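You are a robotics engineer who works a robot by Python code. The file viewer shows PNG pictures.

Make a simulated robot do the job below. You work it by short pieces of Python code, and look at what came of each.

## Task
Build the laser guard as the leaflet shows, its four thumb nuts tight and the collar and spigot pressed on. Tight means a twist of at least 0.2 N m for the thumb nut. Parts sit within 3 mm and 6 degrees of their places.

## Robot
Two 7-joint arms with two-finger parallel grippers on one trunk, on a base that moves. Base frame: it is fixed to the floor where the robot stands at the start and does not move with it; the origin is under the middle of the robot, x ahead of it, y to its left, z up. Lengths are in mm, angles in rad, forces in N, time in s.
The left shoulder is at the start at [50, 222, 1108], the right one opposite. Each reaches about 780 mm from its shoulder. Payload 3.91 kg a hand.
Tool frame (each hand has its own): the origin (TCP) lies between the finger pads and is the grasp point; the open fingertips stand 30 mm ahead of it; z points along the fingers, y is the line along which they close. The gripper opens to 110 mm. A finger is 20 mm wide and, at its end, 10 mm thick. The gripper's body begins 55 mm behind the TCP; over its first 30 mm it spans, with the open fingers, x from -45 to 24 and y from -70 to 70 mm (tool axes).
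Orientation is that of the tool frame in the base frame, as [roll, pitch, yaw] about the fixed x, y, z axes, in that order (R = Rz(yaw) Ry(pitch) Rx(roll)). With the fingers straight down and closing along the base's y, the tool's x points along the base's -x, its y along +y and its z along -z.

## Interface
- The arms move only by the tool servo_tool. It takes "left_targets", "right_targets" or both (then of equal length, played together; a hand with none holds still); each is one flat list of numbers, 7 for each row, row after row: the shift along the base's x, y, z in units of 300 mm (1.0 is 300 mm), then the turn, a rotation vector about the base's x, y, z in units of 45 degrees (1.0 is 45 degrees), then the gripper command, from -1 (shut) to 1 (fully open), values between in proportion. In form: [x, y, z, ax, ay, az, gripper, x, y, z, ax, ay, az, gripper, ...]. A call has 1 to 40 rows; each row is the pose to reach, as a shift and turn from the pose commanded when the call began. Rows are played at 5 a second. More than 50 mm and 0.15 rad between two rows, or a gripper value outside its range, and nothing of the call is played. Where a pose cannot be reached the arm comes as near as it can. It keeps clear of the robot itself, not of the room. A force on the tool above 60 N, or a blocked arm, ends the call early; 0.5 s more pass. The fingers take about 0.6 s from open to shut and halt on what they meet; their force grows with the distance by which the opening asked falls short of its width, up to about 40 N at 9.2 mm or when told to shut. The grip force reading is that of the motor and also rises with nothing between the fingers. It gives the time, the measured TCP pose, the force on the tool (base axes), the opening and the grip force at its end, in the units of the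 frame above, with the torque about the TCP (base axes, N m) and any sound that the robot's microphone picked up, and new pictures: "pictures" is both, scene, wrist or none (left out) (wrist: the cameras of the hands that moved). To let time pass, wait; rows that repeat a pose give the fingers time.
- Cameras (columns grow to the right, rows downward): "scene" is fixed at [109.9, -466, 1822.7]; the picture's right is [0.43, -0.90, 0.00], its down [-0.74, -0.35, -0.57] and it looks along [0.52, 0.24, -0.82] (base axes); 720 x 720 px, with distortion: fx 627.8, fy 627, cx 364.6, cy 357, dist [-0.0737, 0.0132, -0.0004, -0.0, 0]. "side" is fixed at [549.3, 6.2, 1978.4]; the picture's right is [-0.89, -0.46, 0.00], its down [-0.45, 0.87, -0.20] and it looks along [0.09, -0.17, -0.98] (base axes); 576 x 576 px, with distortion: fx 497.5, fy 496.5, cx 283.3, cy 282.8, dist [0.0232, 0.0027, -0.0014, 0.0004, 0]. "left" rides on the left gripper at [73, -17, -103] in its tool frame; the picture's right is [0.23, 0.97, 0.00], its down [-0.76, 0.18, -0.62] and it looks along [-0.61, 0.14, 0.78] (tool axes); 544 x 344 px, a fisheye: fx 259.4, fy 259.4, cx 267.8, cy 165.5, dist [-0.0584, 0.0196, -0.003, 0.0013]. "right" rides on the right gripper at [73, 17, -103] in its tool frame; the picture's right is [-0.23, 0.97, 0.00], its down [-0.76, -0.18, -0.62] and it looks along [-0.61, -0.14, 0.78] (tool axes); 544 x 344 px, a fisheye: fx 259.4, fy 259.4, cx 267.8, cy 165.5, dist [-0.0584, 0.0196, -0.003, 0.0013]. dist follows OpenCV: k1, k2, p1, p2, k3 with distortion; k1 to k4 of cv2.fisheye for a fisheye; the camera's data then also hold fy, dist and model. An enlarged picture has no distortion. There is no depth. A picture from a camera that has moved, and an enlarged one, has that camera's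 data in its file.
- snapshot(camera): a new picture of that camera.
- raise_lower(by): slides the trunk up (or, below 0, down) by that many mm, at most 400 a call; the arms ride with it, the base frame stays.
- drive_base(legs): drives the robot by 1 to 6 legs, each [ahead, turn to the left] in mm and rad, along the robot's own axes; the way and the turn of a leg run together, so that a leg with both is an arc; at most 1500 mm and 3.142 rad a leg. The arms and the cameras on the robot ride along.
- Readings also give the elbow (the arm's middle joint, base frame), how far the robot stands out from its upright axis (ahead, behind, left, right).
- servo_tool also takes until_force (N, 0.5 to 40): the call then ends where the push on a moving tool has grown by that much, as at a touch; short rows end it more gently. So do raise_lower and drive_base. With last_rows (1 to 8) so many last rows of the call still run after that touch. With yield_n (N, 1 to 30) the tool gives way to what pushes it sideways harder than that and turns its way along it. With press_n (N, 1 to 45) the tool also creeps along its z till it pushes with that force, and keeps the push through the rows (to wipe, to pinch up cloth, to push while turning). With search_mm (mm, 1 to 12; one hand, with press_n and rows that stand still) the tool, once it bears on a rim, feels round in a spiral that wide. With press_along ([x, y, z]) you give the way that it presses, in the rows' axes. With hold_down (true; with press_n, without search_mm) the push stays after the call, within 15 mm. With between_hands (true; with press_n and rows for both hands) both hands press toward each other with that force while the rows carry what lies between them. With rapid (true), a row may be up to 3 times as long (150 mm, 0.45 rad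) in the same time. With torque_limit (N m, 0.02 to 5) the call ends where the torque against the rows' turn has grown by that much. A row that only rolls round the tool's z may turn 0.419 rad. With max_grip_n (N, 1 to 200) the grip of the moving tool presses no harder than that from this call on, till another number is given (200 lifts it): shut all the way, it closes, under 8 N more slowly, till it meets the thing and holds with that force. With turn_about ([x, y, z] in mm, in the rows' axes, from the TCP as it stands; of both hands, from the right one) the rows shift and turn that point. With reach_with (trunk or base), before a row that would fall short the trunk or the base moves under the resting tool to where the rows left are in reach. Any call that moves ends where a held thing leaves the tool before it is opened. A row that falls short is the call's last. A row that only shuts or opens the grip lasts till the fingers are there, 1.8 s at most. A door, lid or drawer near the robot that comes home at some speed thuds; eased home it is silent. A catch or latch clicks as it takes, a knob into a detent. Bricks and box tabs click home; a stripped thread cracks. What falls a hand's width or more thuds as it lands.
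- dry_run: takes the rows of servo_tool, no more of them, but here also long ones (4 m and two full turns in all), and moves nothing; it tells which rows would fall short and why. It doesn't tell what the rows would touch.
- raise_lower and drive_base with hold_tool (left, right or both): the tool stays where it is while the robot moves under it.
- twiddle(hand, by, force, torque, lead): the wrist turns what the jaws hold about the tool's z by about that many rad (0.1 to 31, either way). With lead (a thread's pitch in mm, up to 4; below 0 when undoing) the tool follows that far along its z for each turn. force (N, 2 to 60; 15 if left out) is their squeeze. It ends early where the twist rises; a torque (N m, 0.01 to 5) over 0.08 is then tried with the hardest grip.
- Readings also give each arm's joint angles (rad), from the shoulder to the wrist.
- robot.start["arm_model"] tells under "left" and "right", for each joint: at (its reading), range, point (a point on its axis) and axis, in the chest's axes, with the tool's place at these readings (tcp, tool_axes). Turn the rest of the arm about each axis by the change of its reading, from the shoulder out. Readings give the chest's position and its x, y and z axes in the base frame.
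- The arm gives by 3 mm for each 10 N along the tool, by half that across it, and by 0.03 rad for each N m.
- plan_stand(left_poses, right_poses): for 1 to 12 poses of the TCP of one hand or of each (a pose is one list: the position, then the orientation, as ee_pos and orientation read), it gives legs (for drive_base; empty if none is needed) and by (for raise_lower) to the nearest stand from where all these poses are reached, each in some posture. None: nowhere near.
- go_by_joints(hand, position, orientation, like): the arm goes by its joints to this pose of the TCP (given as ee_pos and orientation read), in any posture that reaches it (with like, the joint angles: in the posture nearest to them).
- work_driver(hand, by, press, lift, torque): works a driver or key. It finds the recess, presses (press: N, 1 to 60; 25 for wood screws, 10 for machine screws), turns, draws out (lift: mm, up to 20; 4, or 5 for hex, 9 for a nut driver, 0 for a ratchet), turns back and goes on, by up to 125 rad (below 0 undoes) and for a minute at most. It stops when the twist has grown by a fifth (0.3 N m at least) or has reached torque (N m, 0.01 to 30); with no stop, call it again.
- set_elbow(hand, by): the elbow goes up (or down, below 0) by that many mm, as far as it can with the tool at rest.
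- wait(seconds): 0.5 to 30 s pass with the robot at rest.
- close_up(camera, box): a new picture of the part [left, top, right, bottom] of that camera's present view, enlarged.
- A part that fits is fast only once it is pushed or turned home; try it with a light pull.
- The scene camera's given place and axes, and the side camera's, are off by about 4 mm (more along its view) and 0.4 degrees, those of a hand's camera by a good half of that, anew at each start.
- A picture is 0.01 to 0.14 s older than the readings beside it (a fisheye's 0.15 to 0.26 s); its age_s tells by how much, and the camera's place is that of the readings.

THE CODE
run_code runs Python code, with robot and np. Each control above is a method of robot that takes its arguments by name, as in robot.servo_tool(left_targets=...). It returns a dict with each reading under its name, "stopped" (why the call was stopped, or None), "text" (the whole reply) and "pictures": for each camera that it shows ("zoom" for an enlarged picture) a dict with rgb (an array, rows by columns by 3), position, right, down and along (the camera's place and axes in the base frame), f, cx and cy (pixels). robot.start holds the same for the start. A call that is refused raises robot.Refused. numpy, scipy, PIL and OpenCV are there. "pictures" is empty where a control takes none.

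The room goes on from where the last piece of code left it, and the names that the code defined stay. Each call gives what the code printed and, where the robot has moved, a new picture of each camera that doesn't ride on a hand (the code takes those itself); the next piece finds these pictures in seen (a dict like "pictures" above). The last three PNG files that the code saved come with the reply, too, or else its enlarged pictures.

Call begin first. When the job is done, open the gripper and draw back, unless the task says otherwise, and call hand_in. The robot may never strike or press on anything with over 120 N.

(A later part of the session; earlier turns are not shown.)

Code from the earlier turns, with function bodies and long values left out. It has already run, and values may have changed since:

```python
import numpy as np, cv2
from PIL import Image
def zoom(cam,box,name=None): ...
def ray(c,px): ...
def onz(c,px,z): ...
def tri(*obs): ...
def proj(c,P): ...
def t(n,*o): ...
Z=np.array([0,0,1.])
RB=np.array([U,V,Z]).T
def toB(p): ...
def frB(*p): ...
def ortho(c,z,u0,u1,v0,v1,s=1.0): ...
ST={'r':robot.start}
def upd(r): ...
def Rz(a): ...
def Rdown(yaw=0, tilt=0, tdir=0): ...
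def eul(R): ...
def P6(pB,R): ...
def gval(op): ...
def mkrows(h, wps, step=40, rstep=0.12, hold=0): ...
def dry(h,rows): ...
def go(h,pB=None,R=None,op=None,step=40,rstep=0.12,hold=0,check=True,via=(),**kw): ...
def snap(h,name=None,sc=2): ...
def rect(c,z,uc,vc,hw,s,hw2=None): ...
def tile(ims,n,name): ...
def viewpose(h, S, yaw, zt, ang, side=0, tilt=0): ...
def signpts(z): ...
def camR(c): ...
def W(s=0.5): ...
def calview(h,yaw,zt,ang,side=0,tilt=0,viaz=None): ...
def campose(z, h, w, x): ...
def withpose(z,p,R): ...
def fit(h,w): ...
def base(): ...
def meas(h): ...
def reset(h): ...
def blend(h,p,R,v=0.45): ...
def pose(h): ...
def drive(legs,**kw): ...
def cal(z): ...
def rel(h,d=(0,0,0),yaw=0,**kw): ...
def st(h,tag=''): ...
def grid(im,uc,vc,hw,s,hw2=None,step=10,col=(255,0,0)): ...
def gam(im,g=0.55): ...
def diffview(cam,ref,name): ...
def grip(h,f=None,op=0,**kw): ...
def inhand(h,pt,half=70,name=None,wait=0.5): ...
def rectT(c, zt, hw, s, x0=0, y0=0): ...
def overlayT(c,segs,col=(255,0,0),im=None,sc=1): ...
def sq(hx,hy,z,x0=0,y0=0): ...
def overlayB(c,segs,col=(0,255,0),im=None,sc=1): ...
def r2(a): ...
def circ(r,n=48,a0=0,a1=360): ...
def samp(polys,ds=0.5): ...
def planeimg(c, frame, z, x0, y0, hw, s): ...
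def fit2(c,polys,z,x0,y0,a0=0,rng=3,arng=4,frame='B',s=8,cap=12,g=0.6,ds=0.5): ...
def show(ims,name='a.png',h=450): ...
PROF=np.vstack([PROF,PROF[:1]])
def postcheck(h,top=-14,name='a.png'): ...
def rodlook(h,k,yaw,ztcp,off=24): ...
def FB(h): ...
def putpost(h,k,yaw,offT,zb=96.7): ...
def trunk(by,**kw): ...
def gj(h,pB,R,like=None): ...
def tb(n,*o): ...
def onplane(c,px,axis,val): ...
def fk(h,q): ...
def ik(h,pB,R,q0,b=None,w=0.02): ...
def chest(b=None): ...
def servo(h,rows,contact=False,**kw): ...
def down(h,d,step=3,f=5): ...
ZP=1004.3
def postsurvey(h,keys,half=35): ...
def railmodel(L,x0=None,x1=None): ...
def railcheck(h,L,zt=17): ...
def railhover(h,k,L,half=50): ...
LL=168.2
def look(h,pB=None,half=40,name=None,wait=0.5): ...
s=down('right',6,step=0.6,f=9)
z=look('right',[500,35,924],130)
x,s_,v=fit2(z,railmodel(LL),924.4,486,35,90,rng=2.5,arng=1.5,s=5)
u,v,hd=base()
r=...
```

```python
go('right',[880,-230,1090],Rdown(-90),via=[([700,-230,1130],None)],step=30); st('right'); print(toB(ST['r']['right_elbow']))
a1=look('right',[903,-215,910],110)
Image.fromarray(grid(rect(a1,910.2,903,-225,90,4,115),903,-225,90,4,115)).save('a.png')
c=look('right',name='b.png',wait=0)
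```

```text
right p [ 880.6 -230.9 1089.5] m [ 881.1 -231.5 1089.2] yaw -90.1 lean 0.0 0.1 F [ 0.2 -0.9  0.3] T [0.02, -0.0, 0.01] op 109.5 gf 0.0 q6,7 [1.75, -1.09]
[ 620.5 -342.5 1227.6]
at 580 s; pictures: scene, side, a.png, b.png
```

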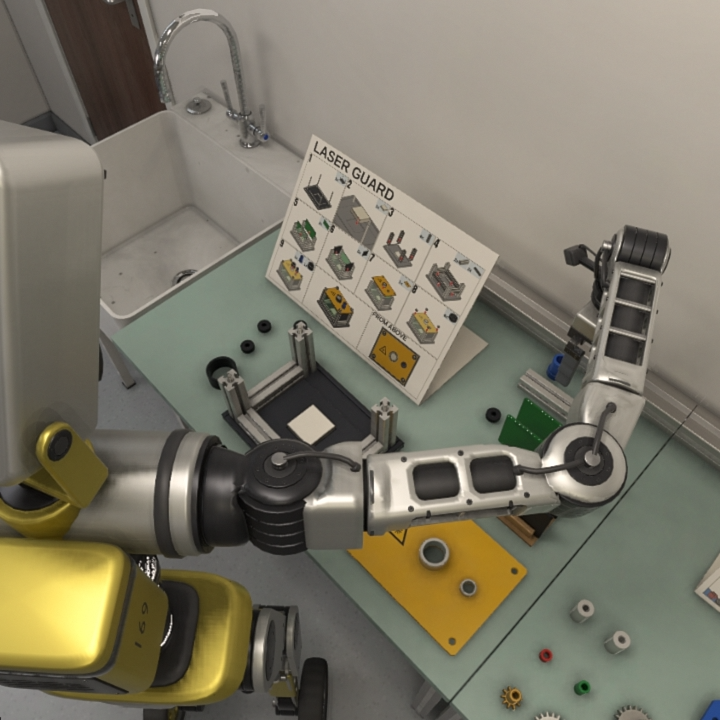

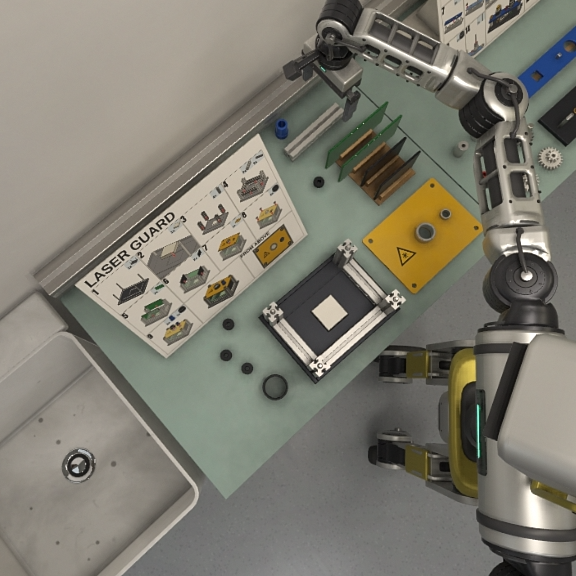

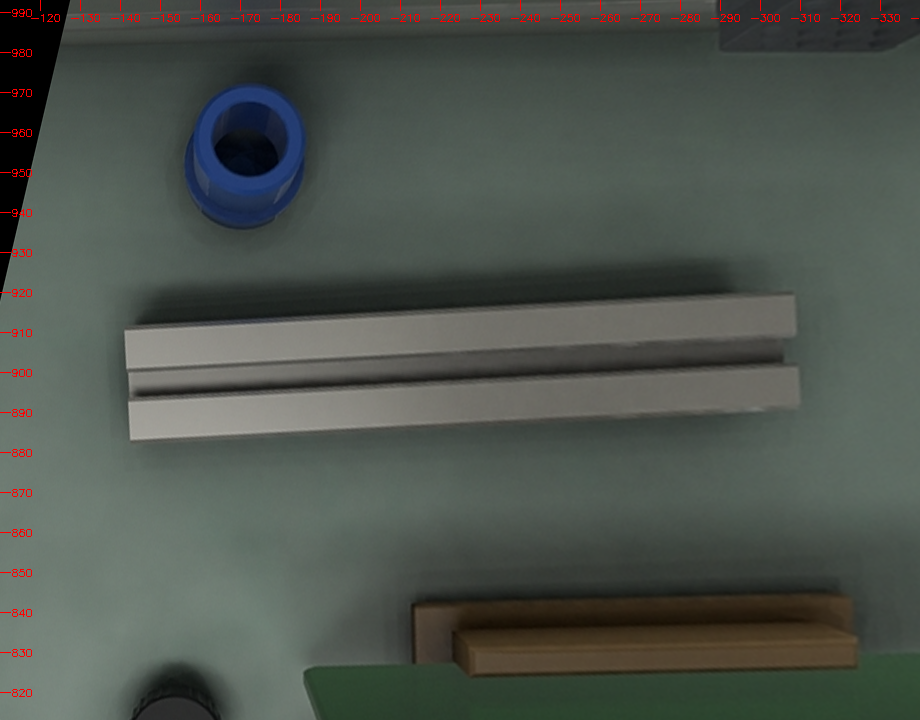

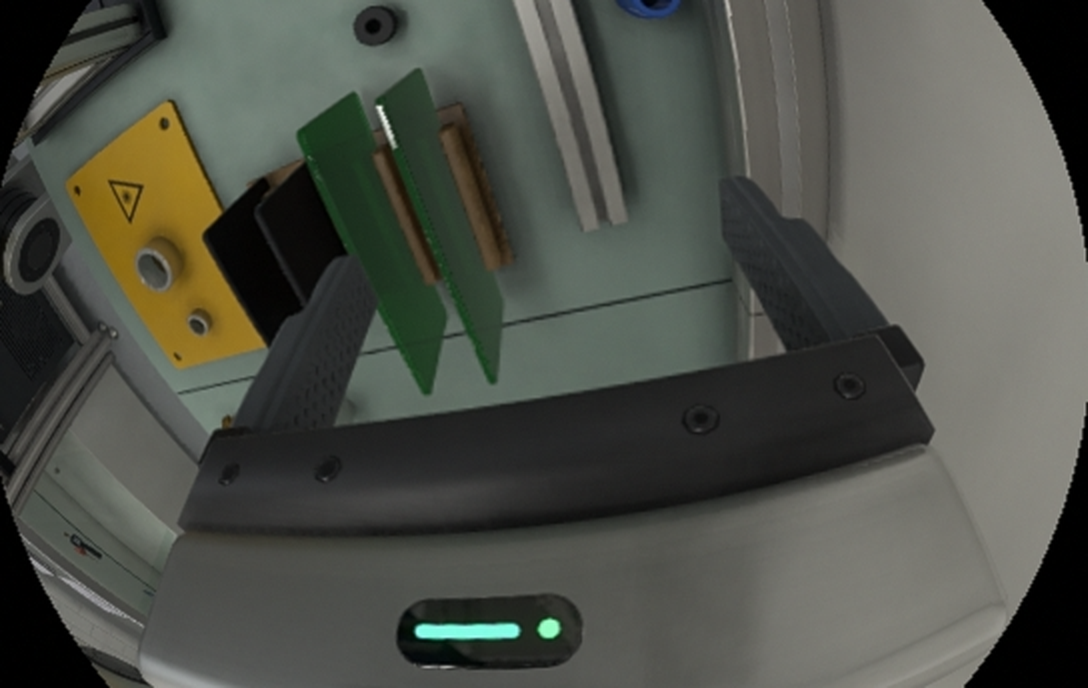

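```python
xa,s_,v=fit2(a1,railmodel(LL),910.2,901.3,-225.5,-87.2,rng=2,arng=1,s=5); print(xa,s_)
R_=Rdown(xa[2])
go('right',[xa[0],xa[1],1060],R_,op=48); go('right',[xa[0],xa[1],1000],R_,step=15)
b=look('right',[xa[0],xa[1]+10,910],120); st('right')
xb,s_,v=fit2(b,railmodel(LL),910.2,*xa,rng=2.5,arng=1,s=5); print(xb,s_); show([v],'b.png',800)
assert s_>1.1 and np.linalg.norm(xb[:2]-xa[:2])<2
r=go('right',[xb[0],xb[1],927.2],Rdown(xb[2]),step=5,until_force=4); st('right'); assert not r['stopped']
grip('right',40); W(); st('right','grip')
rel('right',[0,0,20],step=7); rel('right',[-10,0,150],step=30)
go('right',[690,-215,1110],Rdown(-90),step=30)
go('right',[625.8,34.6,1100],Rdown(-90.1),via=[([630,-150,1110],None)],step=30); go('right',[625.8,34.6,1056],Rdown(-90.1),step=15)
pt=railhover('right','FL',LL,75); print(toB(ST['r']['right_elbow']))
```

```text
[ 901.1 -225.7  -87. ] 1.736817783797935
 right p [ 901.1 -225.3 1000.2] m [ 900.7 -225.8 1000.3] yaw -87.0 lean 0.0 -0.1 F [ 0.5 -0.2  0.7] T [-0.01, -0.01, -0.01] op 47.2 gf 0.1 q6,7 [1.5, -1.19]
[ 901.4 -225.   -86.9] 1.5551882996024937
 right p [ 901.6 -224.8  926.7] m [ 902.  -224.3  925.4] yaw -86.9 lean -0.1 -0.0 F [-0.5 -0.5  0.4] T [0.01, 0.03, -0.02] op 47.2 gf 0.0 q6,7 [1.29, -1.24]
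grip right p [ 901.6 -224.8  926.7] m [ 901.  -225.8  926.6] yaw -86.9 lean -0.1 -0.0 F [-0.1 -0.2  0. ] T [-0.01, 0.04, 0.01] op 29.6 gf 40.1 q6,7 [1.29, -1.23]
 right p [ 625.4   34.  1056.1] m [ 625.7   32.9 1056.4] yaw -90.0 lean 0.1 0.0 F [-0.1 -0.5 -2.4] T [0.05, -0.01, -0.04] op 29.6 gf 40.1 q6,7 [1.73, 0.22]
post [626.2 135.2  -0.1] 1.36 in tool [101.15, 0.74, 51.93]
[ 665.4 -249.4 1202.4]
at 596 s; pictures: scene, side, b.png, a.png
```

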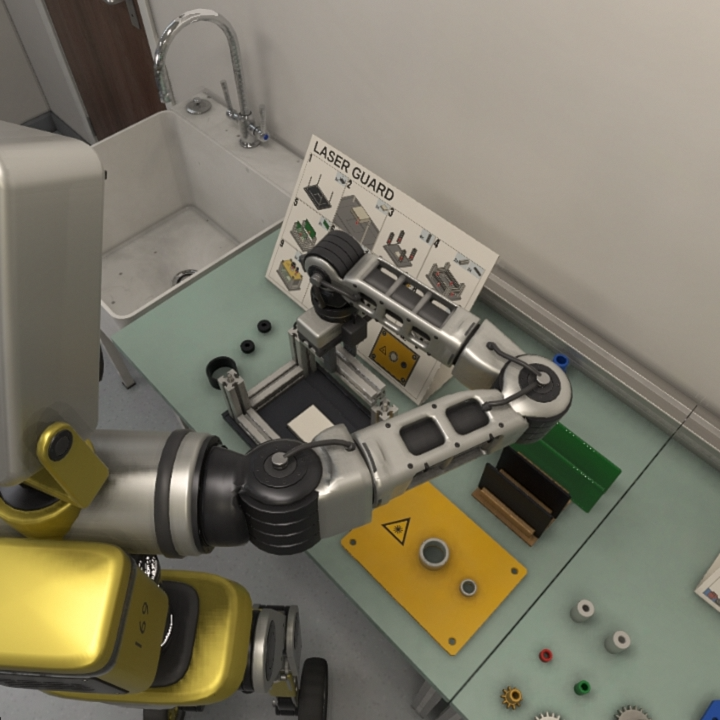

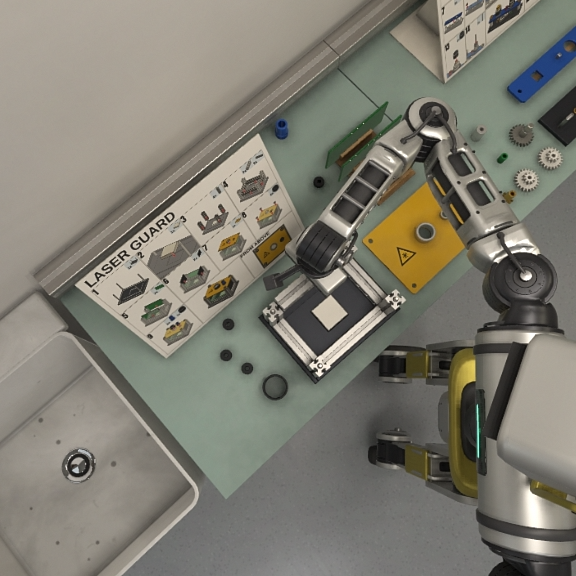

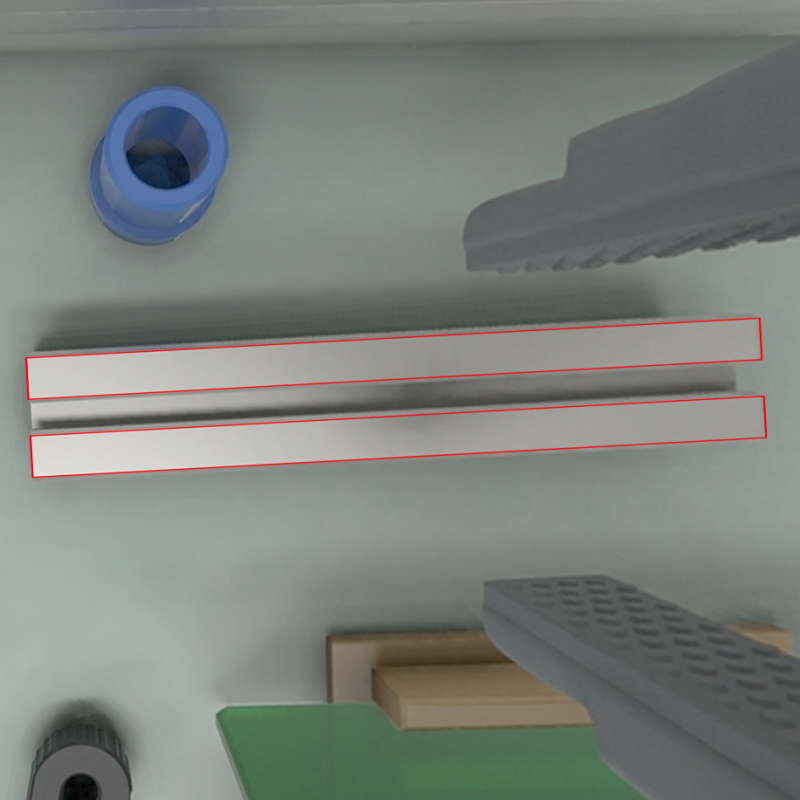

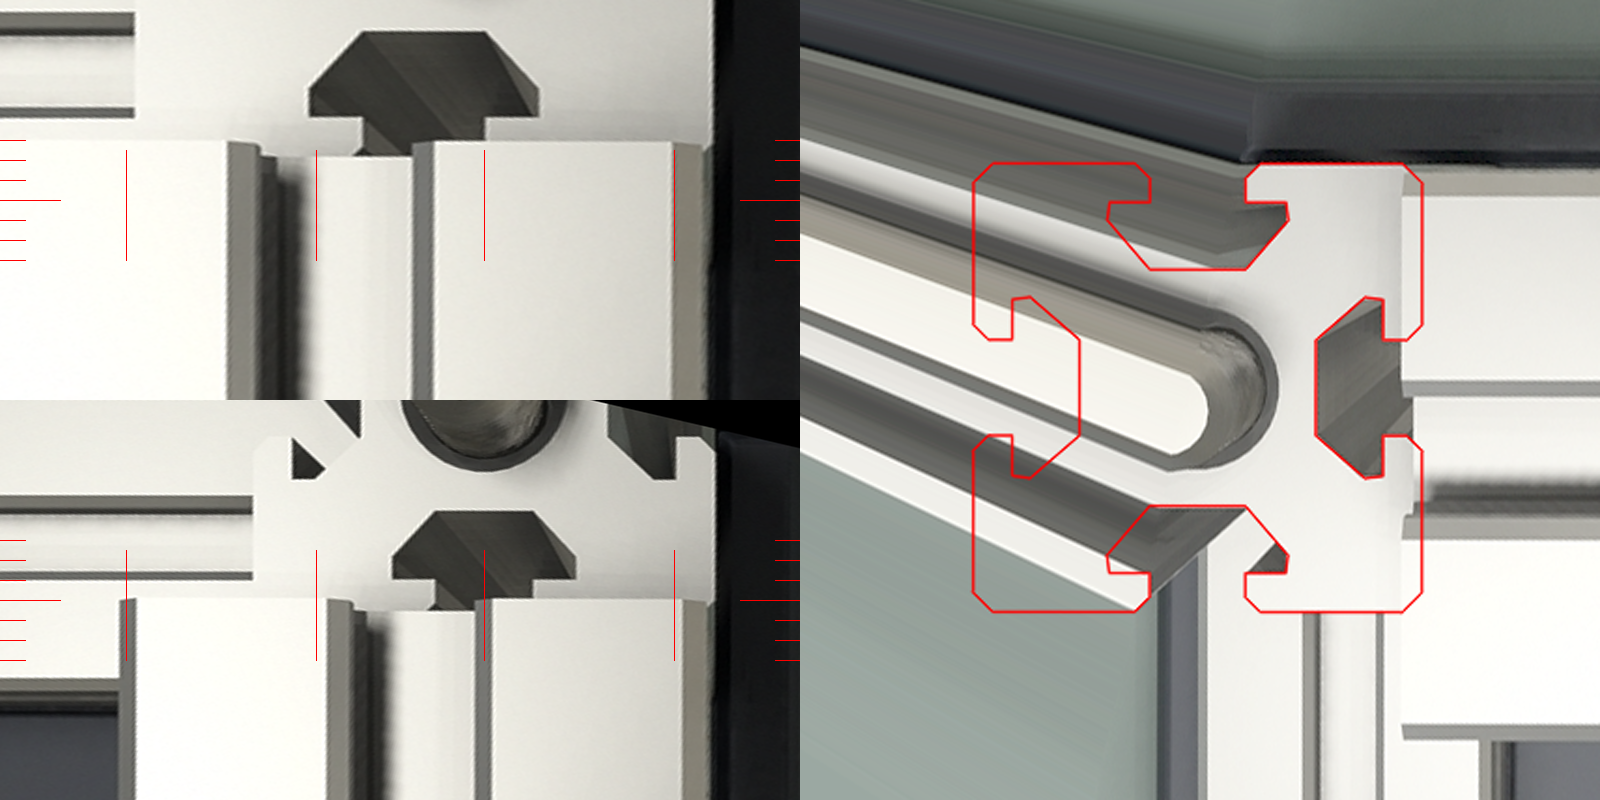

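```python
rel('right',[0.3,1.05,0],yaw=-0.1,contact=True); W()
print(dry('right',mkrows('right',[(pose('right')[0]-[0,0,120],None,None)],step=10))['text'])
s=down('right',14,step=1.2,f=3)
if not s: s=down('right',90,step=4,f=5)
if not s: s=down('right',17,step=1.2,f=8)
c=look('right',name='a.png',wait=0); st('right')
```

```text
every row is in reach
down right p [ 625.7   35.1 1042.1] m [ 626.    35.6 1042.9] yaw -90.1 lean 0.1 0.0 F [ 0.1  0.5 -3. ] T [0.01, 0.0, 0.03] op 29.6 gf 40.1 q6,7 [1.69, 0.22]
down right p [625.7  35.1 952.1] m [626.6  35.5 952.2] yaw -90.1 lean 0.1 0.0 F [-0.1  1.5 -2.7] T [0.01, -0.02, -0.01] op 29.6 gf 40.4 q6,7 [1.49, 0.2]
  !! stopped in row 14 (right hand): the force on the tool changed by as much as was asked; the commanded of 15 rows []
down right p [626.5  36.1 942.3] m [626.6  36.2 942.4] yaw -90.3 lean -0.1 0.1 F [-0.1 -0.2 -2.1] T [0.0, 0.05, 0.0] op 29.6 gf 40.4 q6,7 [1.48, 0.2]
 right p [626.3  36.1 942.1] m [626.6  36.2 942.4] yaw -90.3 lean -0.1 0.1 F [-0.1 -0.2 -2.1] T [0.0, 0.05, 0.0] op 29.6 gf 40.4 q6,7 [1.48, 0.2]
at 610 s; pictures: scene, side, a.png
```

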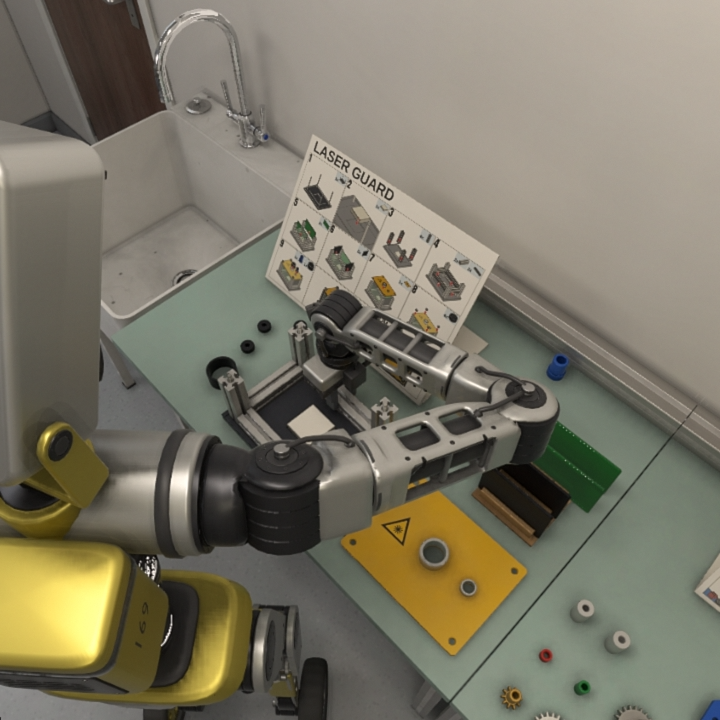

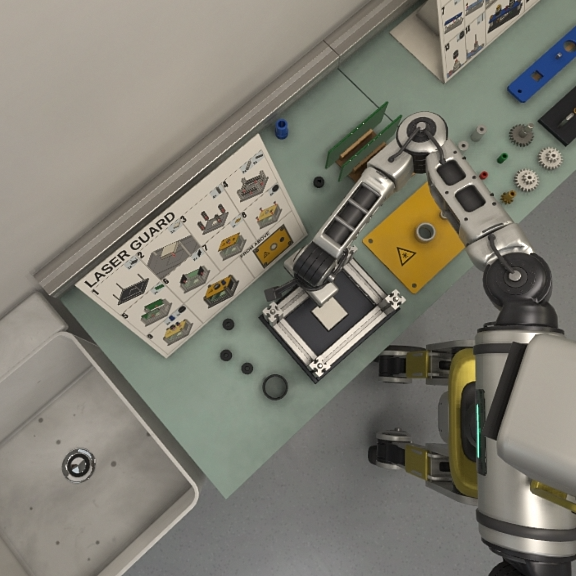

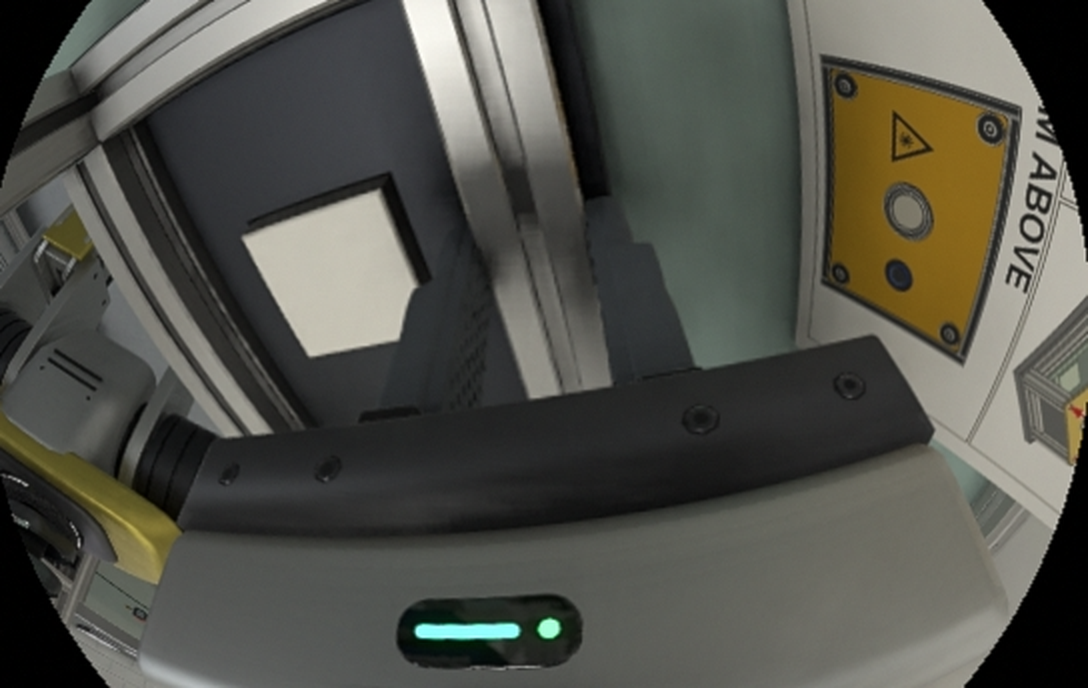

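```python
grip('right',op=46); rel('right',[0,0,40],step=10); rel('right',[0,0,130],step=30)
go('right',[800,-270,1110],Rdown(-90),via=[([640,-200,1120],None)],op=110,step=30); st('right')
g1=look('right',[800,-265,965],130,'a.png')
go('right',[850,-260,1090],Rdown(-180),step=30); st('right')
g2=look('right',[815,-280,940],130,'b.png')
Image.fromarray(grid(gam(rect(g1,971,770,-280,95,5,110)),770,-280,95,5,110)).save('c.png')
```

```text
right p [ 799.6 -269.5 1109.5] m [ 799.1 -269.  1109. ] yaw -89.9 lean -0.1 -0.0 F [ 0.1 -0.7 -0.2] T [0.0, 0.0, -0.03] op 110.0 gf 0.1 q6,7 [1.74, -1.0]
 right p [ 850.  -260.5 1090. ] m [ 850.  -261.2 1089.9] yaw -180.0 lean -0.1 -0.2 F [0.  0.4 0.1] T [-0.02, 0.01, 0.0] op 110.0 gf 0.1 q6,7 [1.72, 0.49]
at 621 s; pictures: scene, side, a.png, b.png, c.png
```

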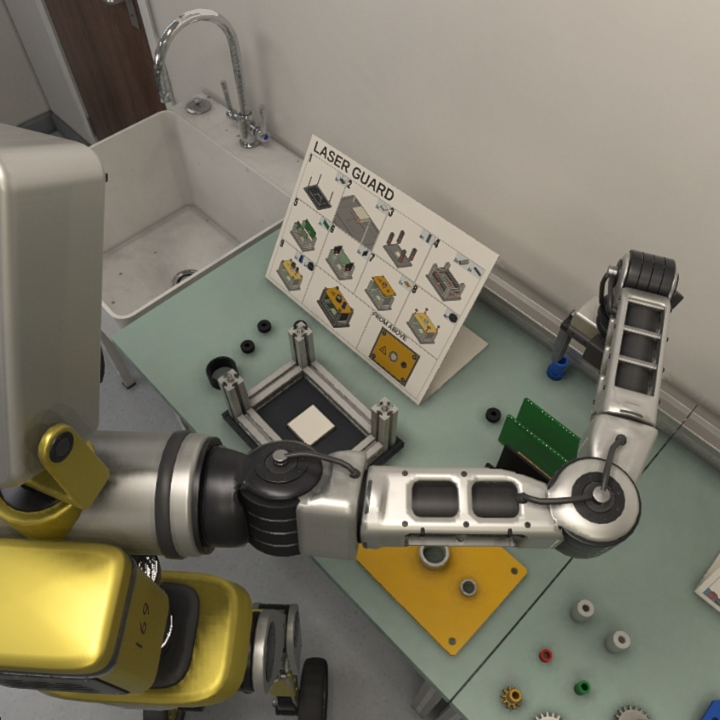

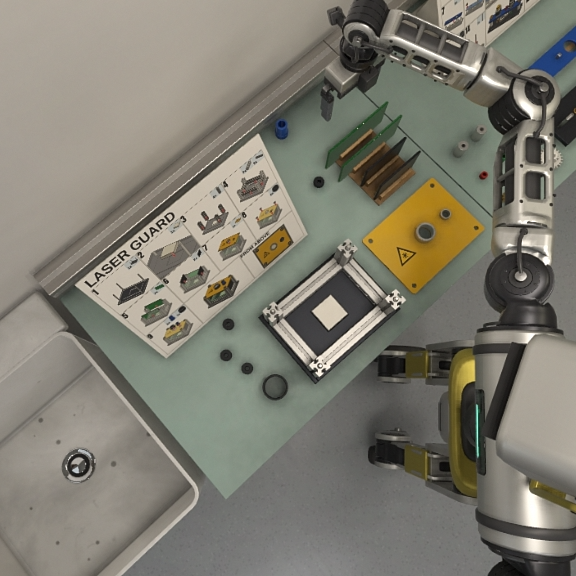

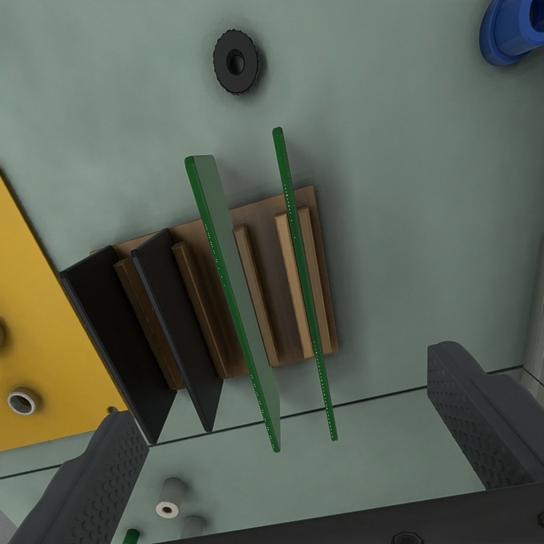

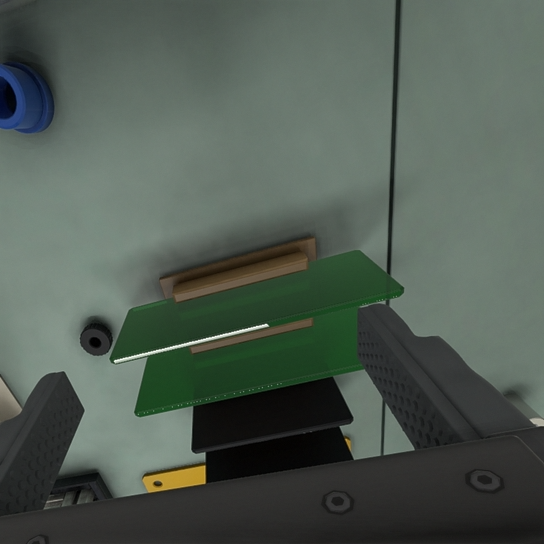

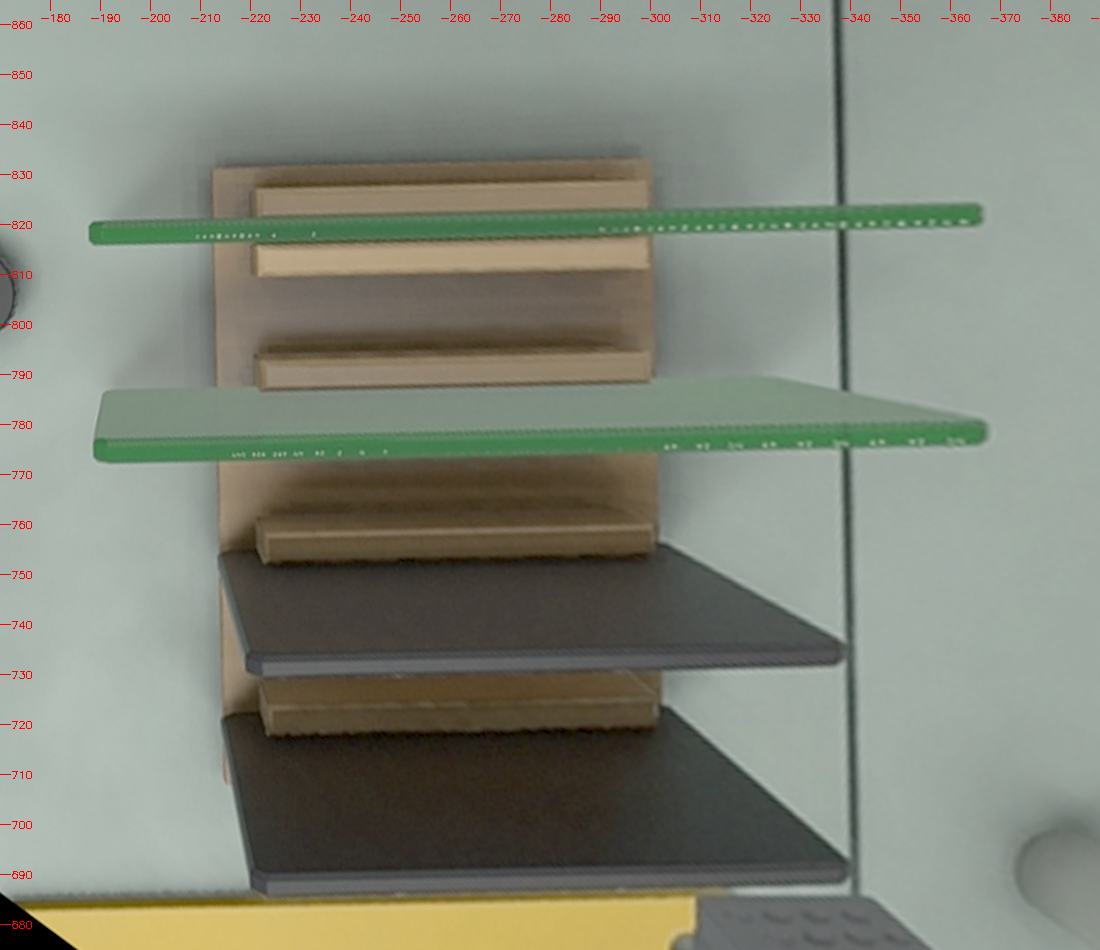

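```python
def rectV(c,p0,ang,hw,z0,z1,s,frame='B'):
    # vertical plane through p0 (bench), horizontal axis at angle ang; picture right = +axis, up = +z
    a=np.array([np.cos(np.radians(ang)),np.sin(np.radians(ang)),0]); ts=-hw+(np.arange(int(2*hw*s))+.5)/s; zs=z1-(np.arange(int((z1-z0)*s))+.5)/s
    ZZ,TT=np.meshgrid(zs,ts,indexing='ij'); P=np.r_[p0[:2],0]+TT[...,None]*a+ZZ[...,None]*Z
    px=proj(c,P.reshape(-1,3)@RB.T).reshape(len(zs),len(ts),2).astype(np.float32)
    im=cv2.remap(c['rgb'],px[...,0],px[...,1],cv2.INTER_CUBIC)
    for z in np.arange(np.ceil(z0/10)*10,z1,10): y=int((z1-z)*s); cv2.line(im,(0,y),(12,y),(255,0,0),1); cv2.putText(im,'%d'%z,(13,y+4),0,0.35,(255,0,0),1)
    for t in np.arange(np.ceil(-hw/10)*10,hw,10): x=int((t+hw)*s); cv2.line(im,(x,0),(x,10),(255,0,0),1); cv2.putText(im,'%d'%t,(x-8,21),0,0.35,(255,0,0),1)
    return im
g3=look('right',[823,-250,930],75,wait=0)
Image.fromarray(np.vstack([gam(rectV(g,[823.8,-277.3],-88.85,100,870,985,6)) for g in (g3,g2)])).save('a.png')
go('right',[821,-277,1050],Rdown(-88.85),op=25,via=[([830,-270,1090],Rdown(-100))]); st('right')
g4=look('right',[821,-265,971],125,'b.png')
Image.fromarray(grid(gam(rect(g4,971,800,-280,35,7,100)),800,-280,35,7,100)).save('c.png')
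```

```text
right p [ 821.1 -276.7 1049.8] m [ 821.3 -276.1 1049.5] yaw -88.9 lean -0.1 -0.1 F [0.4 0.5 0.3] T [-0.0, 0.01, 0.01] op 24.9 gf 0.1 q6,7 [1.55, -1.07]
at 624 s; pictures: scene, side, a.png, b.png, c.png
```

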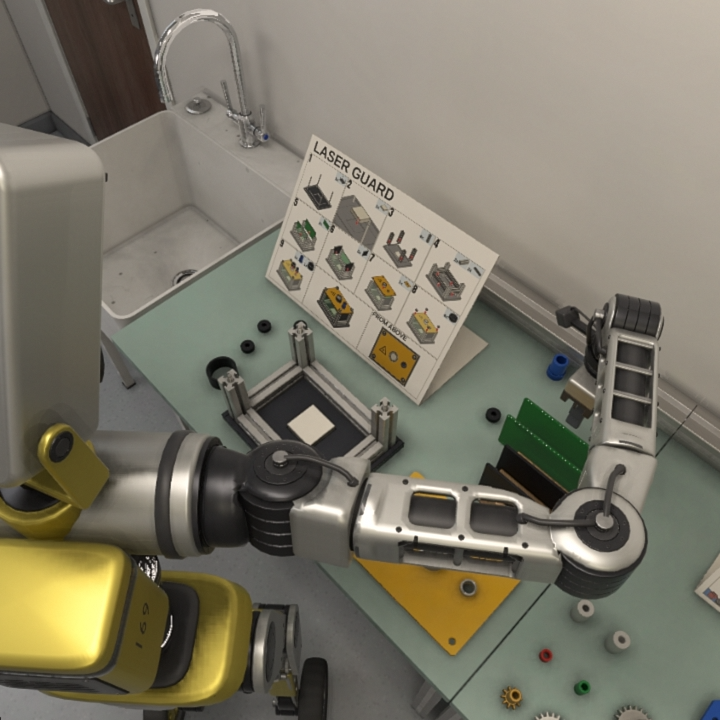

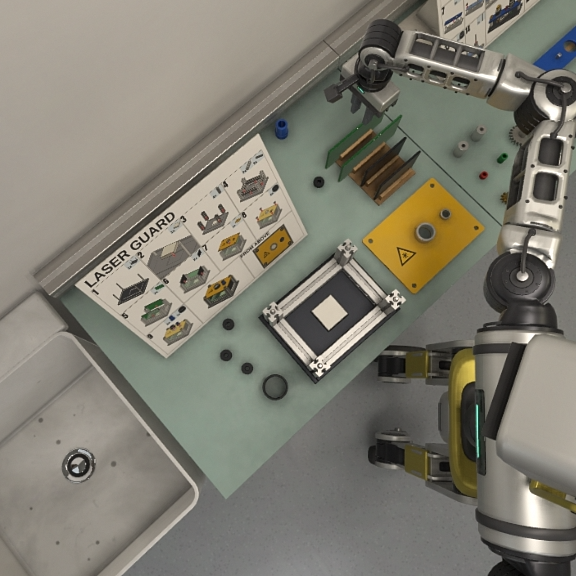

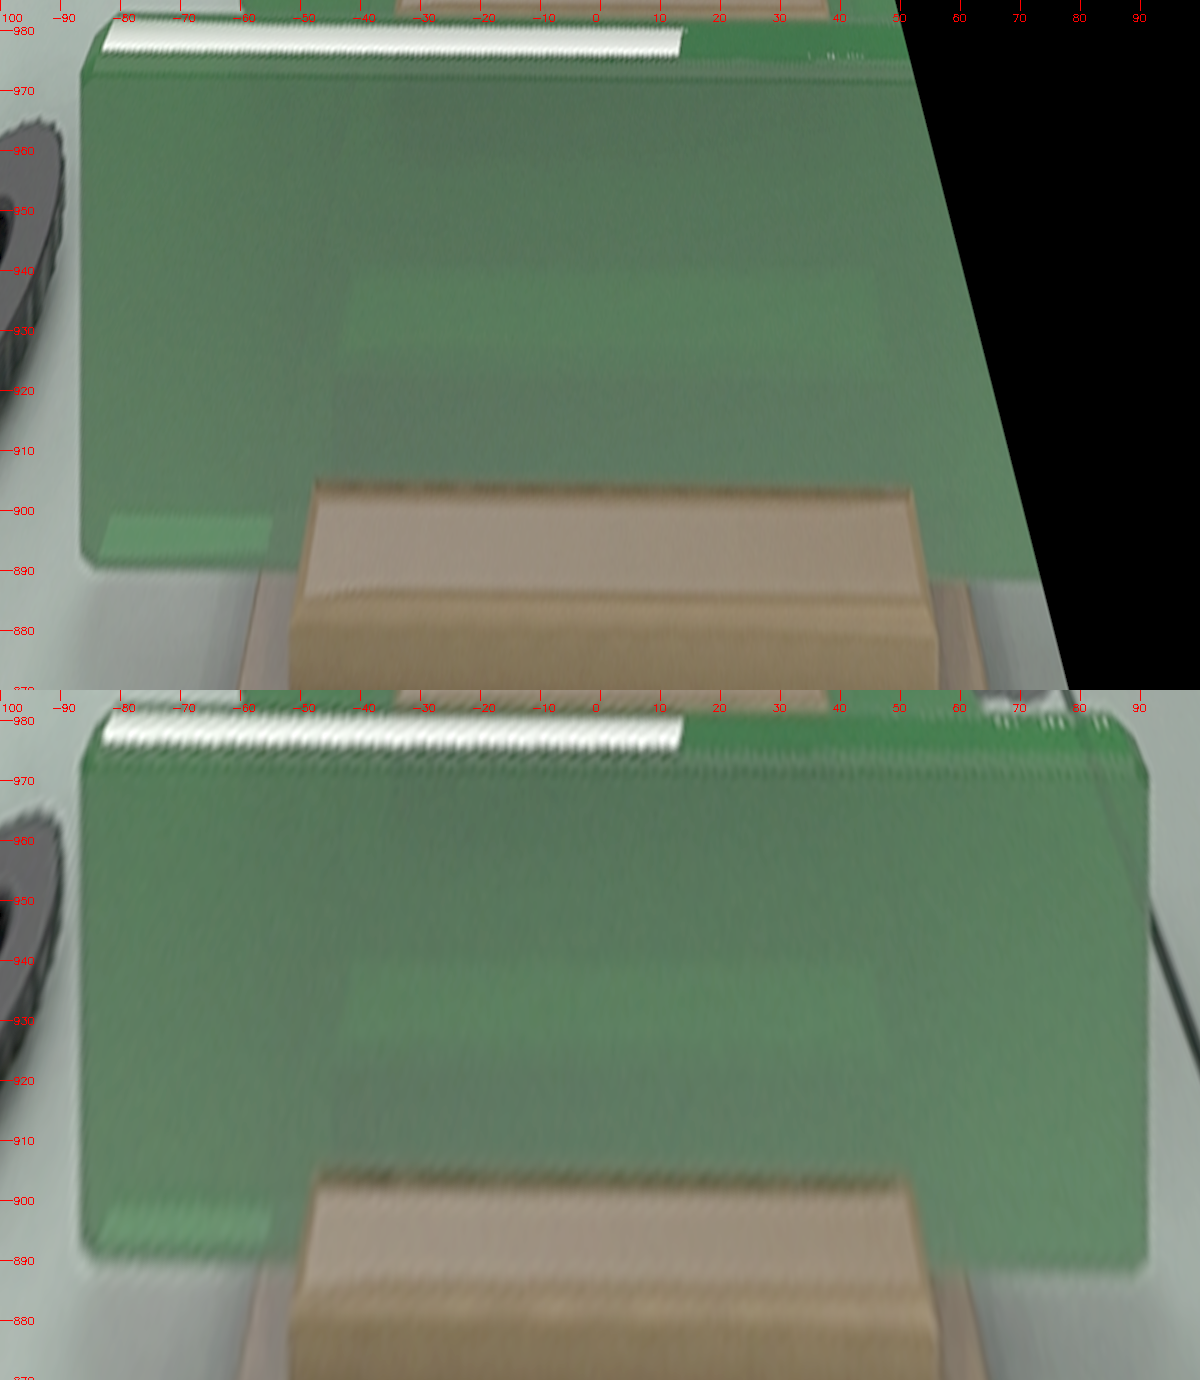

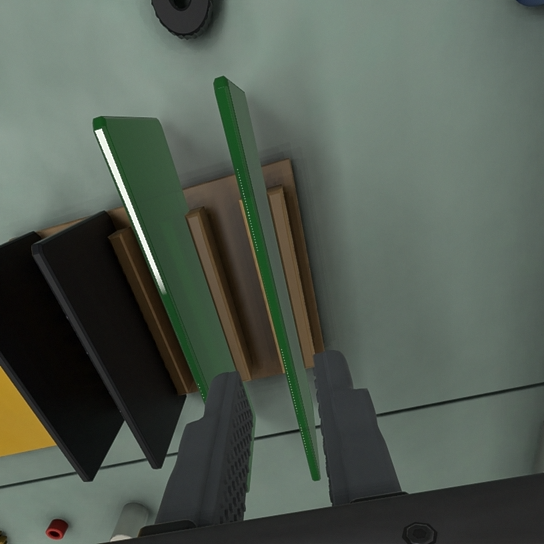

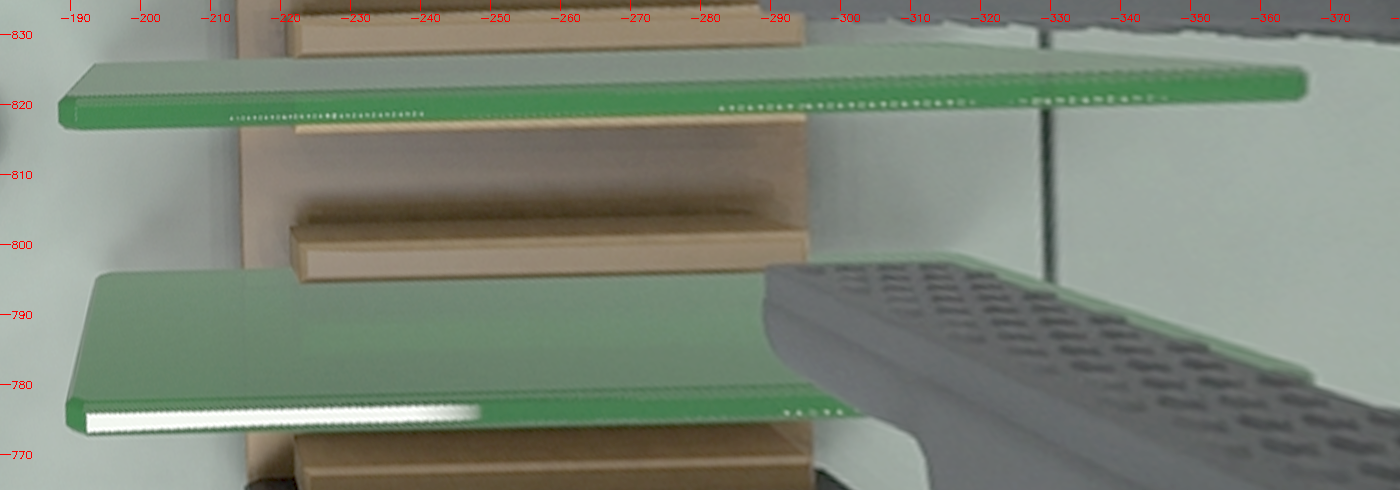

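```python
r=go('right',[820.9,-277.9,971],Rdown(-88.75),step=5,until_force=4); st('right'); assert not r['stopped']
grip('right',30); W(); st('right','grip')
r=rel('right',[0,0,30],step=3,until_force=8); st('right'); assert not r['stopped']
rel('right',[0,0,130],step=30)
go('right',[660,-240,1140],Rdown(-90),step=30); st('right')
z=inhand('right',[70,0,30],100,'b.png')
def panelview(z,L,H=84.5,top=0,name='a.png'):
    ims=[]
    for zt in (top,top+H):
        im=gam(rectT(z,zt,10,20,L/2,0),0.7)
        for j in range(-4,5): cv2.line(im,(0,200-j*20),(25 if j else 120,200-j*20),(255,0,0),1); cv2.line(im,(375 if j else 280,200-j*20),(400,200-j*20),(255,0,0),1)
        for y in (-2.5,2.5): cv2.line(im,(int(200+y*20),0),(int(200+y*20),170),(255,0,0),1); cv2.line(im,(int(200+y*20),330),(int(200+y*20),400),(255,0,0),1)
        ims.append(im)
    return ims
show(panelview(z,180),'a.png',600)
```

```text
right p [ 820.4 -277.7  970.7] m [ 819.2 -277.1  969.8] yaw -88.7 lean -0.1 0.0 F [-0.6 -0.3 -0.4] T [-0.01, -0.02, 0.02] op 24.9 gf 0.0 q6,7 [1.27, -1.09]
grip right p [ 820.4 -277.7  970.7] m [ 819.1 -277.1  969.8] yaw -88.7 lean -0.1 0.0 F [-1.  -0.7  0.1] T [-0.02, 0.03, 0.0] op 4.3 gf 40.1 q6,7 [1.27, -1.09]
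 right p [ 820.5 -277.7 1000.7] m [ 820.9 -277.8 1000.9] yaw -88.7 lean -0.1 0.1 F [ 0.6 -0.9 -0.8] T [-0.0, 0.03, 0.0] op 4.3 gf 39.8 q6,7 [1.37, -1.09]
 right p [ 659.7 -240.2 1139.6] m [ 659.1 -240.6 1139. ] yaw -90.1 lean 0.1 0.0 F [ 0.3 -0.6 -0.7] T [-0.01, -0.01, -0.01] op 4.3 gf 40.2 q6,7 [1.74, -0.69]
at 636 s; pictures: scene, side, b.png, a.png
```

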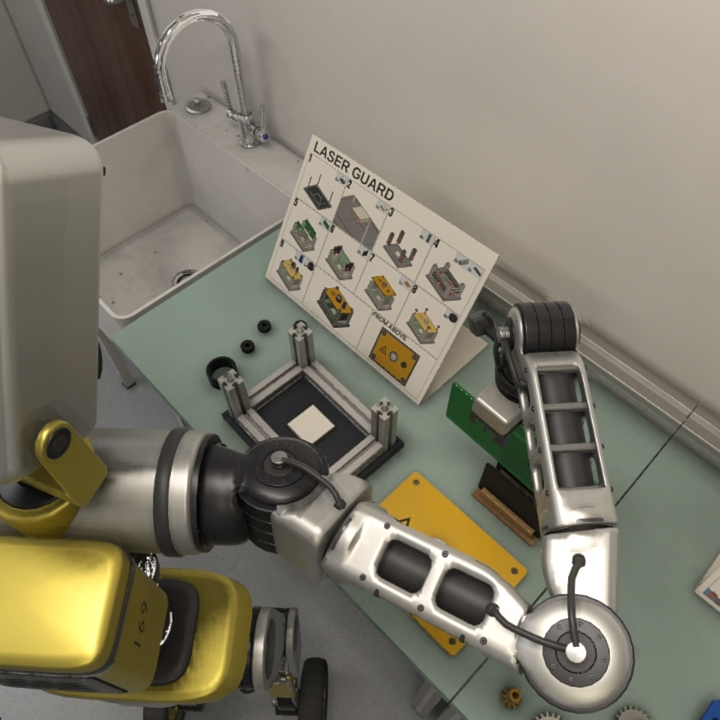

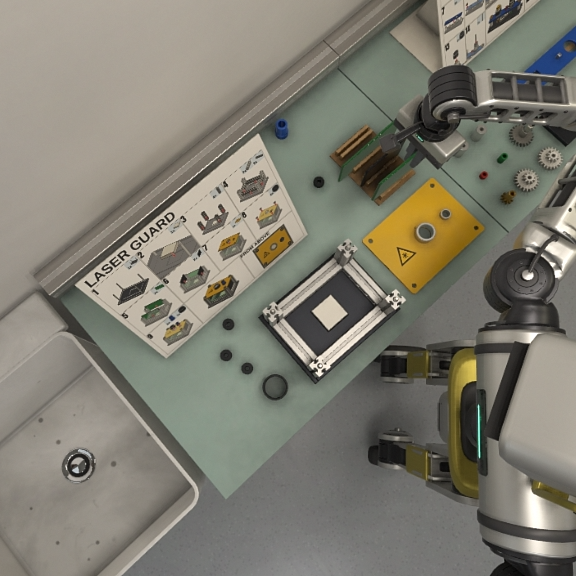

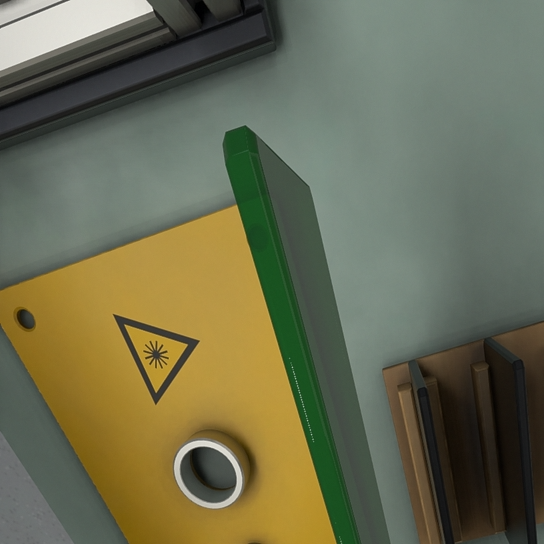

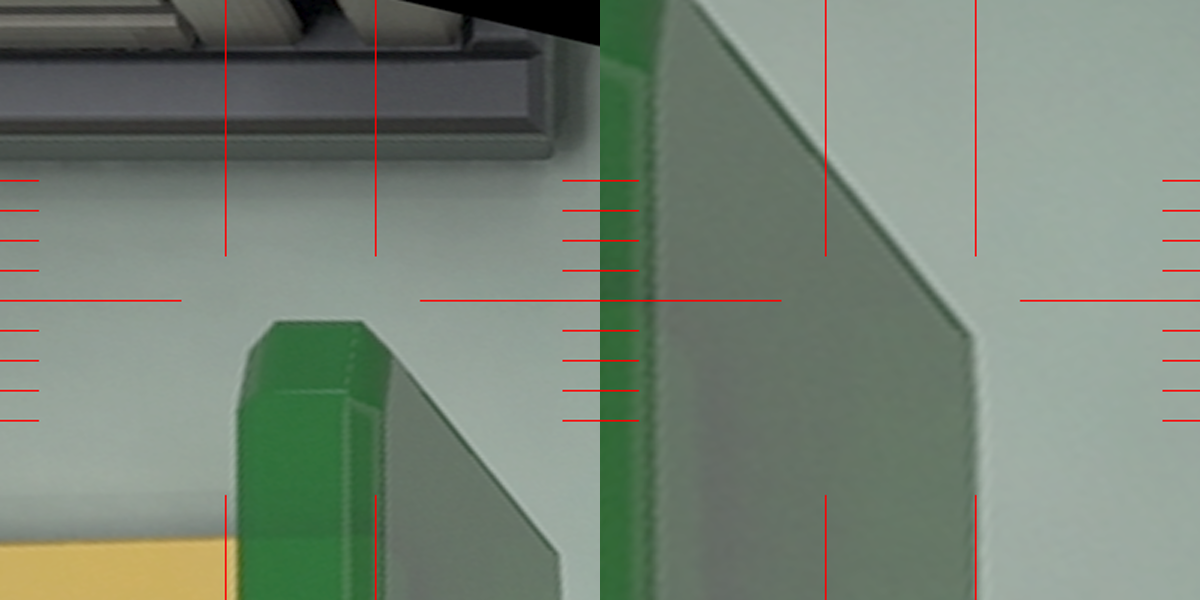

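```python
POSTS={'FL':[626.0,135.2],'NL':[486.3,135.4],'FR':[625.7,-64.9],'NR':[486.0,-64.7]}
def panelhover(h,k,L,half=60,H=84.5):
    p,R=pose(h); xb=(RB.T@R)[:2,0]; pe=toB(p)[:2]+xb*(L/2+2)
    z=look(h,list(pe)+[ZP],half); st(h)
    x,s_,v=fit2(z,[PROF],ZP,*POSTS[k],0,rng=2.5,arng=3); p,R=pose(h); pt=R.T@(frB(x[0],x[1],ZP)-p); print('post',x,'%.2f'%s_,'in tool',np.round(pt,2).tolist())
    show(panelview(z,L,H)+[v],'a.png',500); return pt
go('right',[625.6,35.3,1140],Rdown(-90.1),step=30); go('right',[625.6,35.3,1094],Rdown(-90.1),step=15)
pt=panelhover('right','FL',180,70)
zs=zoom('scene',[340,360,420,440],'b.png')
```

```text
right p [ 626.    35.5 1094.1] m [ 625.4   35.9 1094.3] yaw -90.0 lean 0.1 -0.0 F [ 0.  -0.6 -0.4] T [-0.04, -0.03, 0.01] op 4.3 gf 40.0 q6,7 [1.8, 0.23]
post [626.4 135.4  -0.4] 1.39 in tool [100.01, 0.36, 89.79]
at 640 s; pictures: scene, side, a.png, b.png
```

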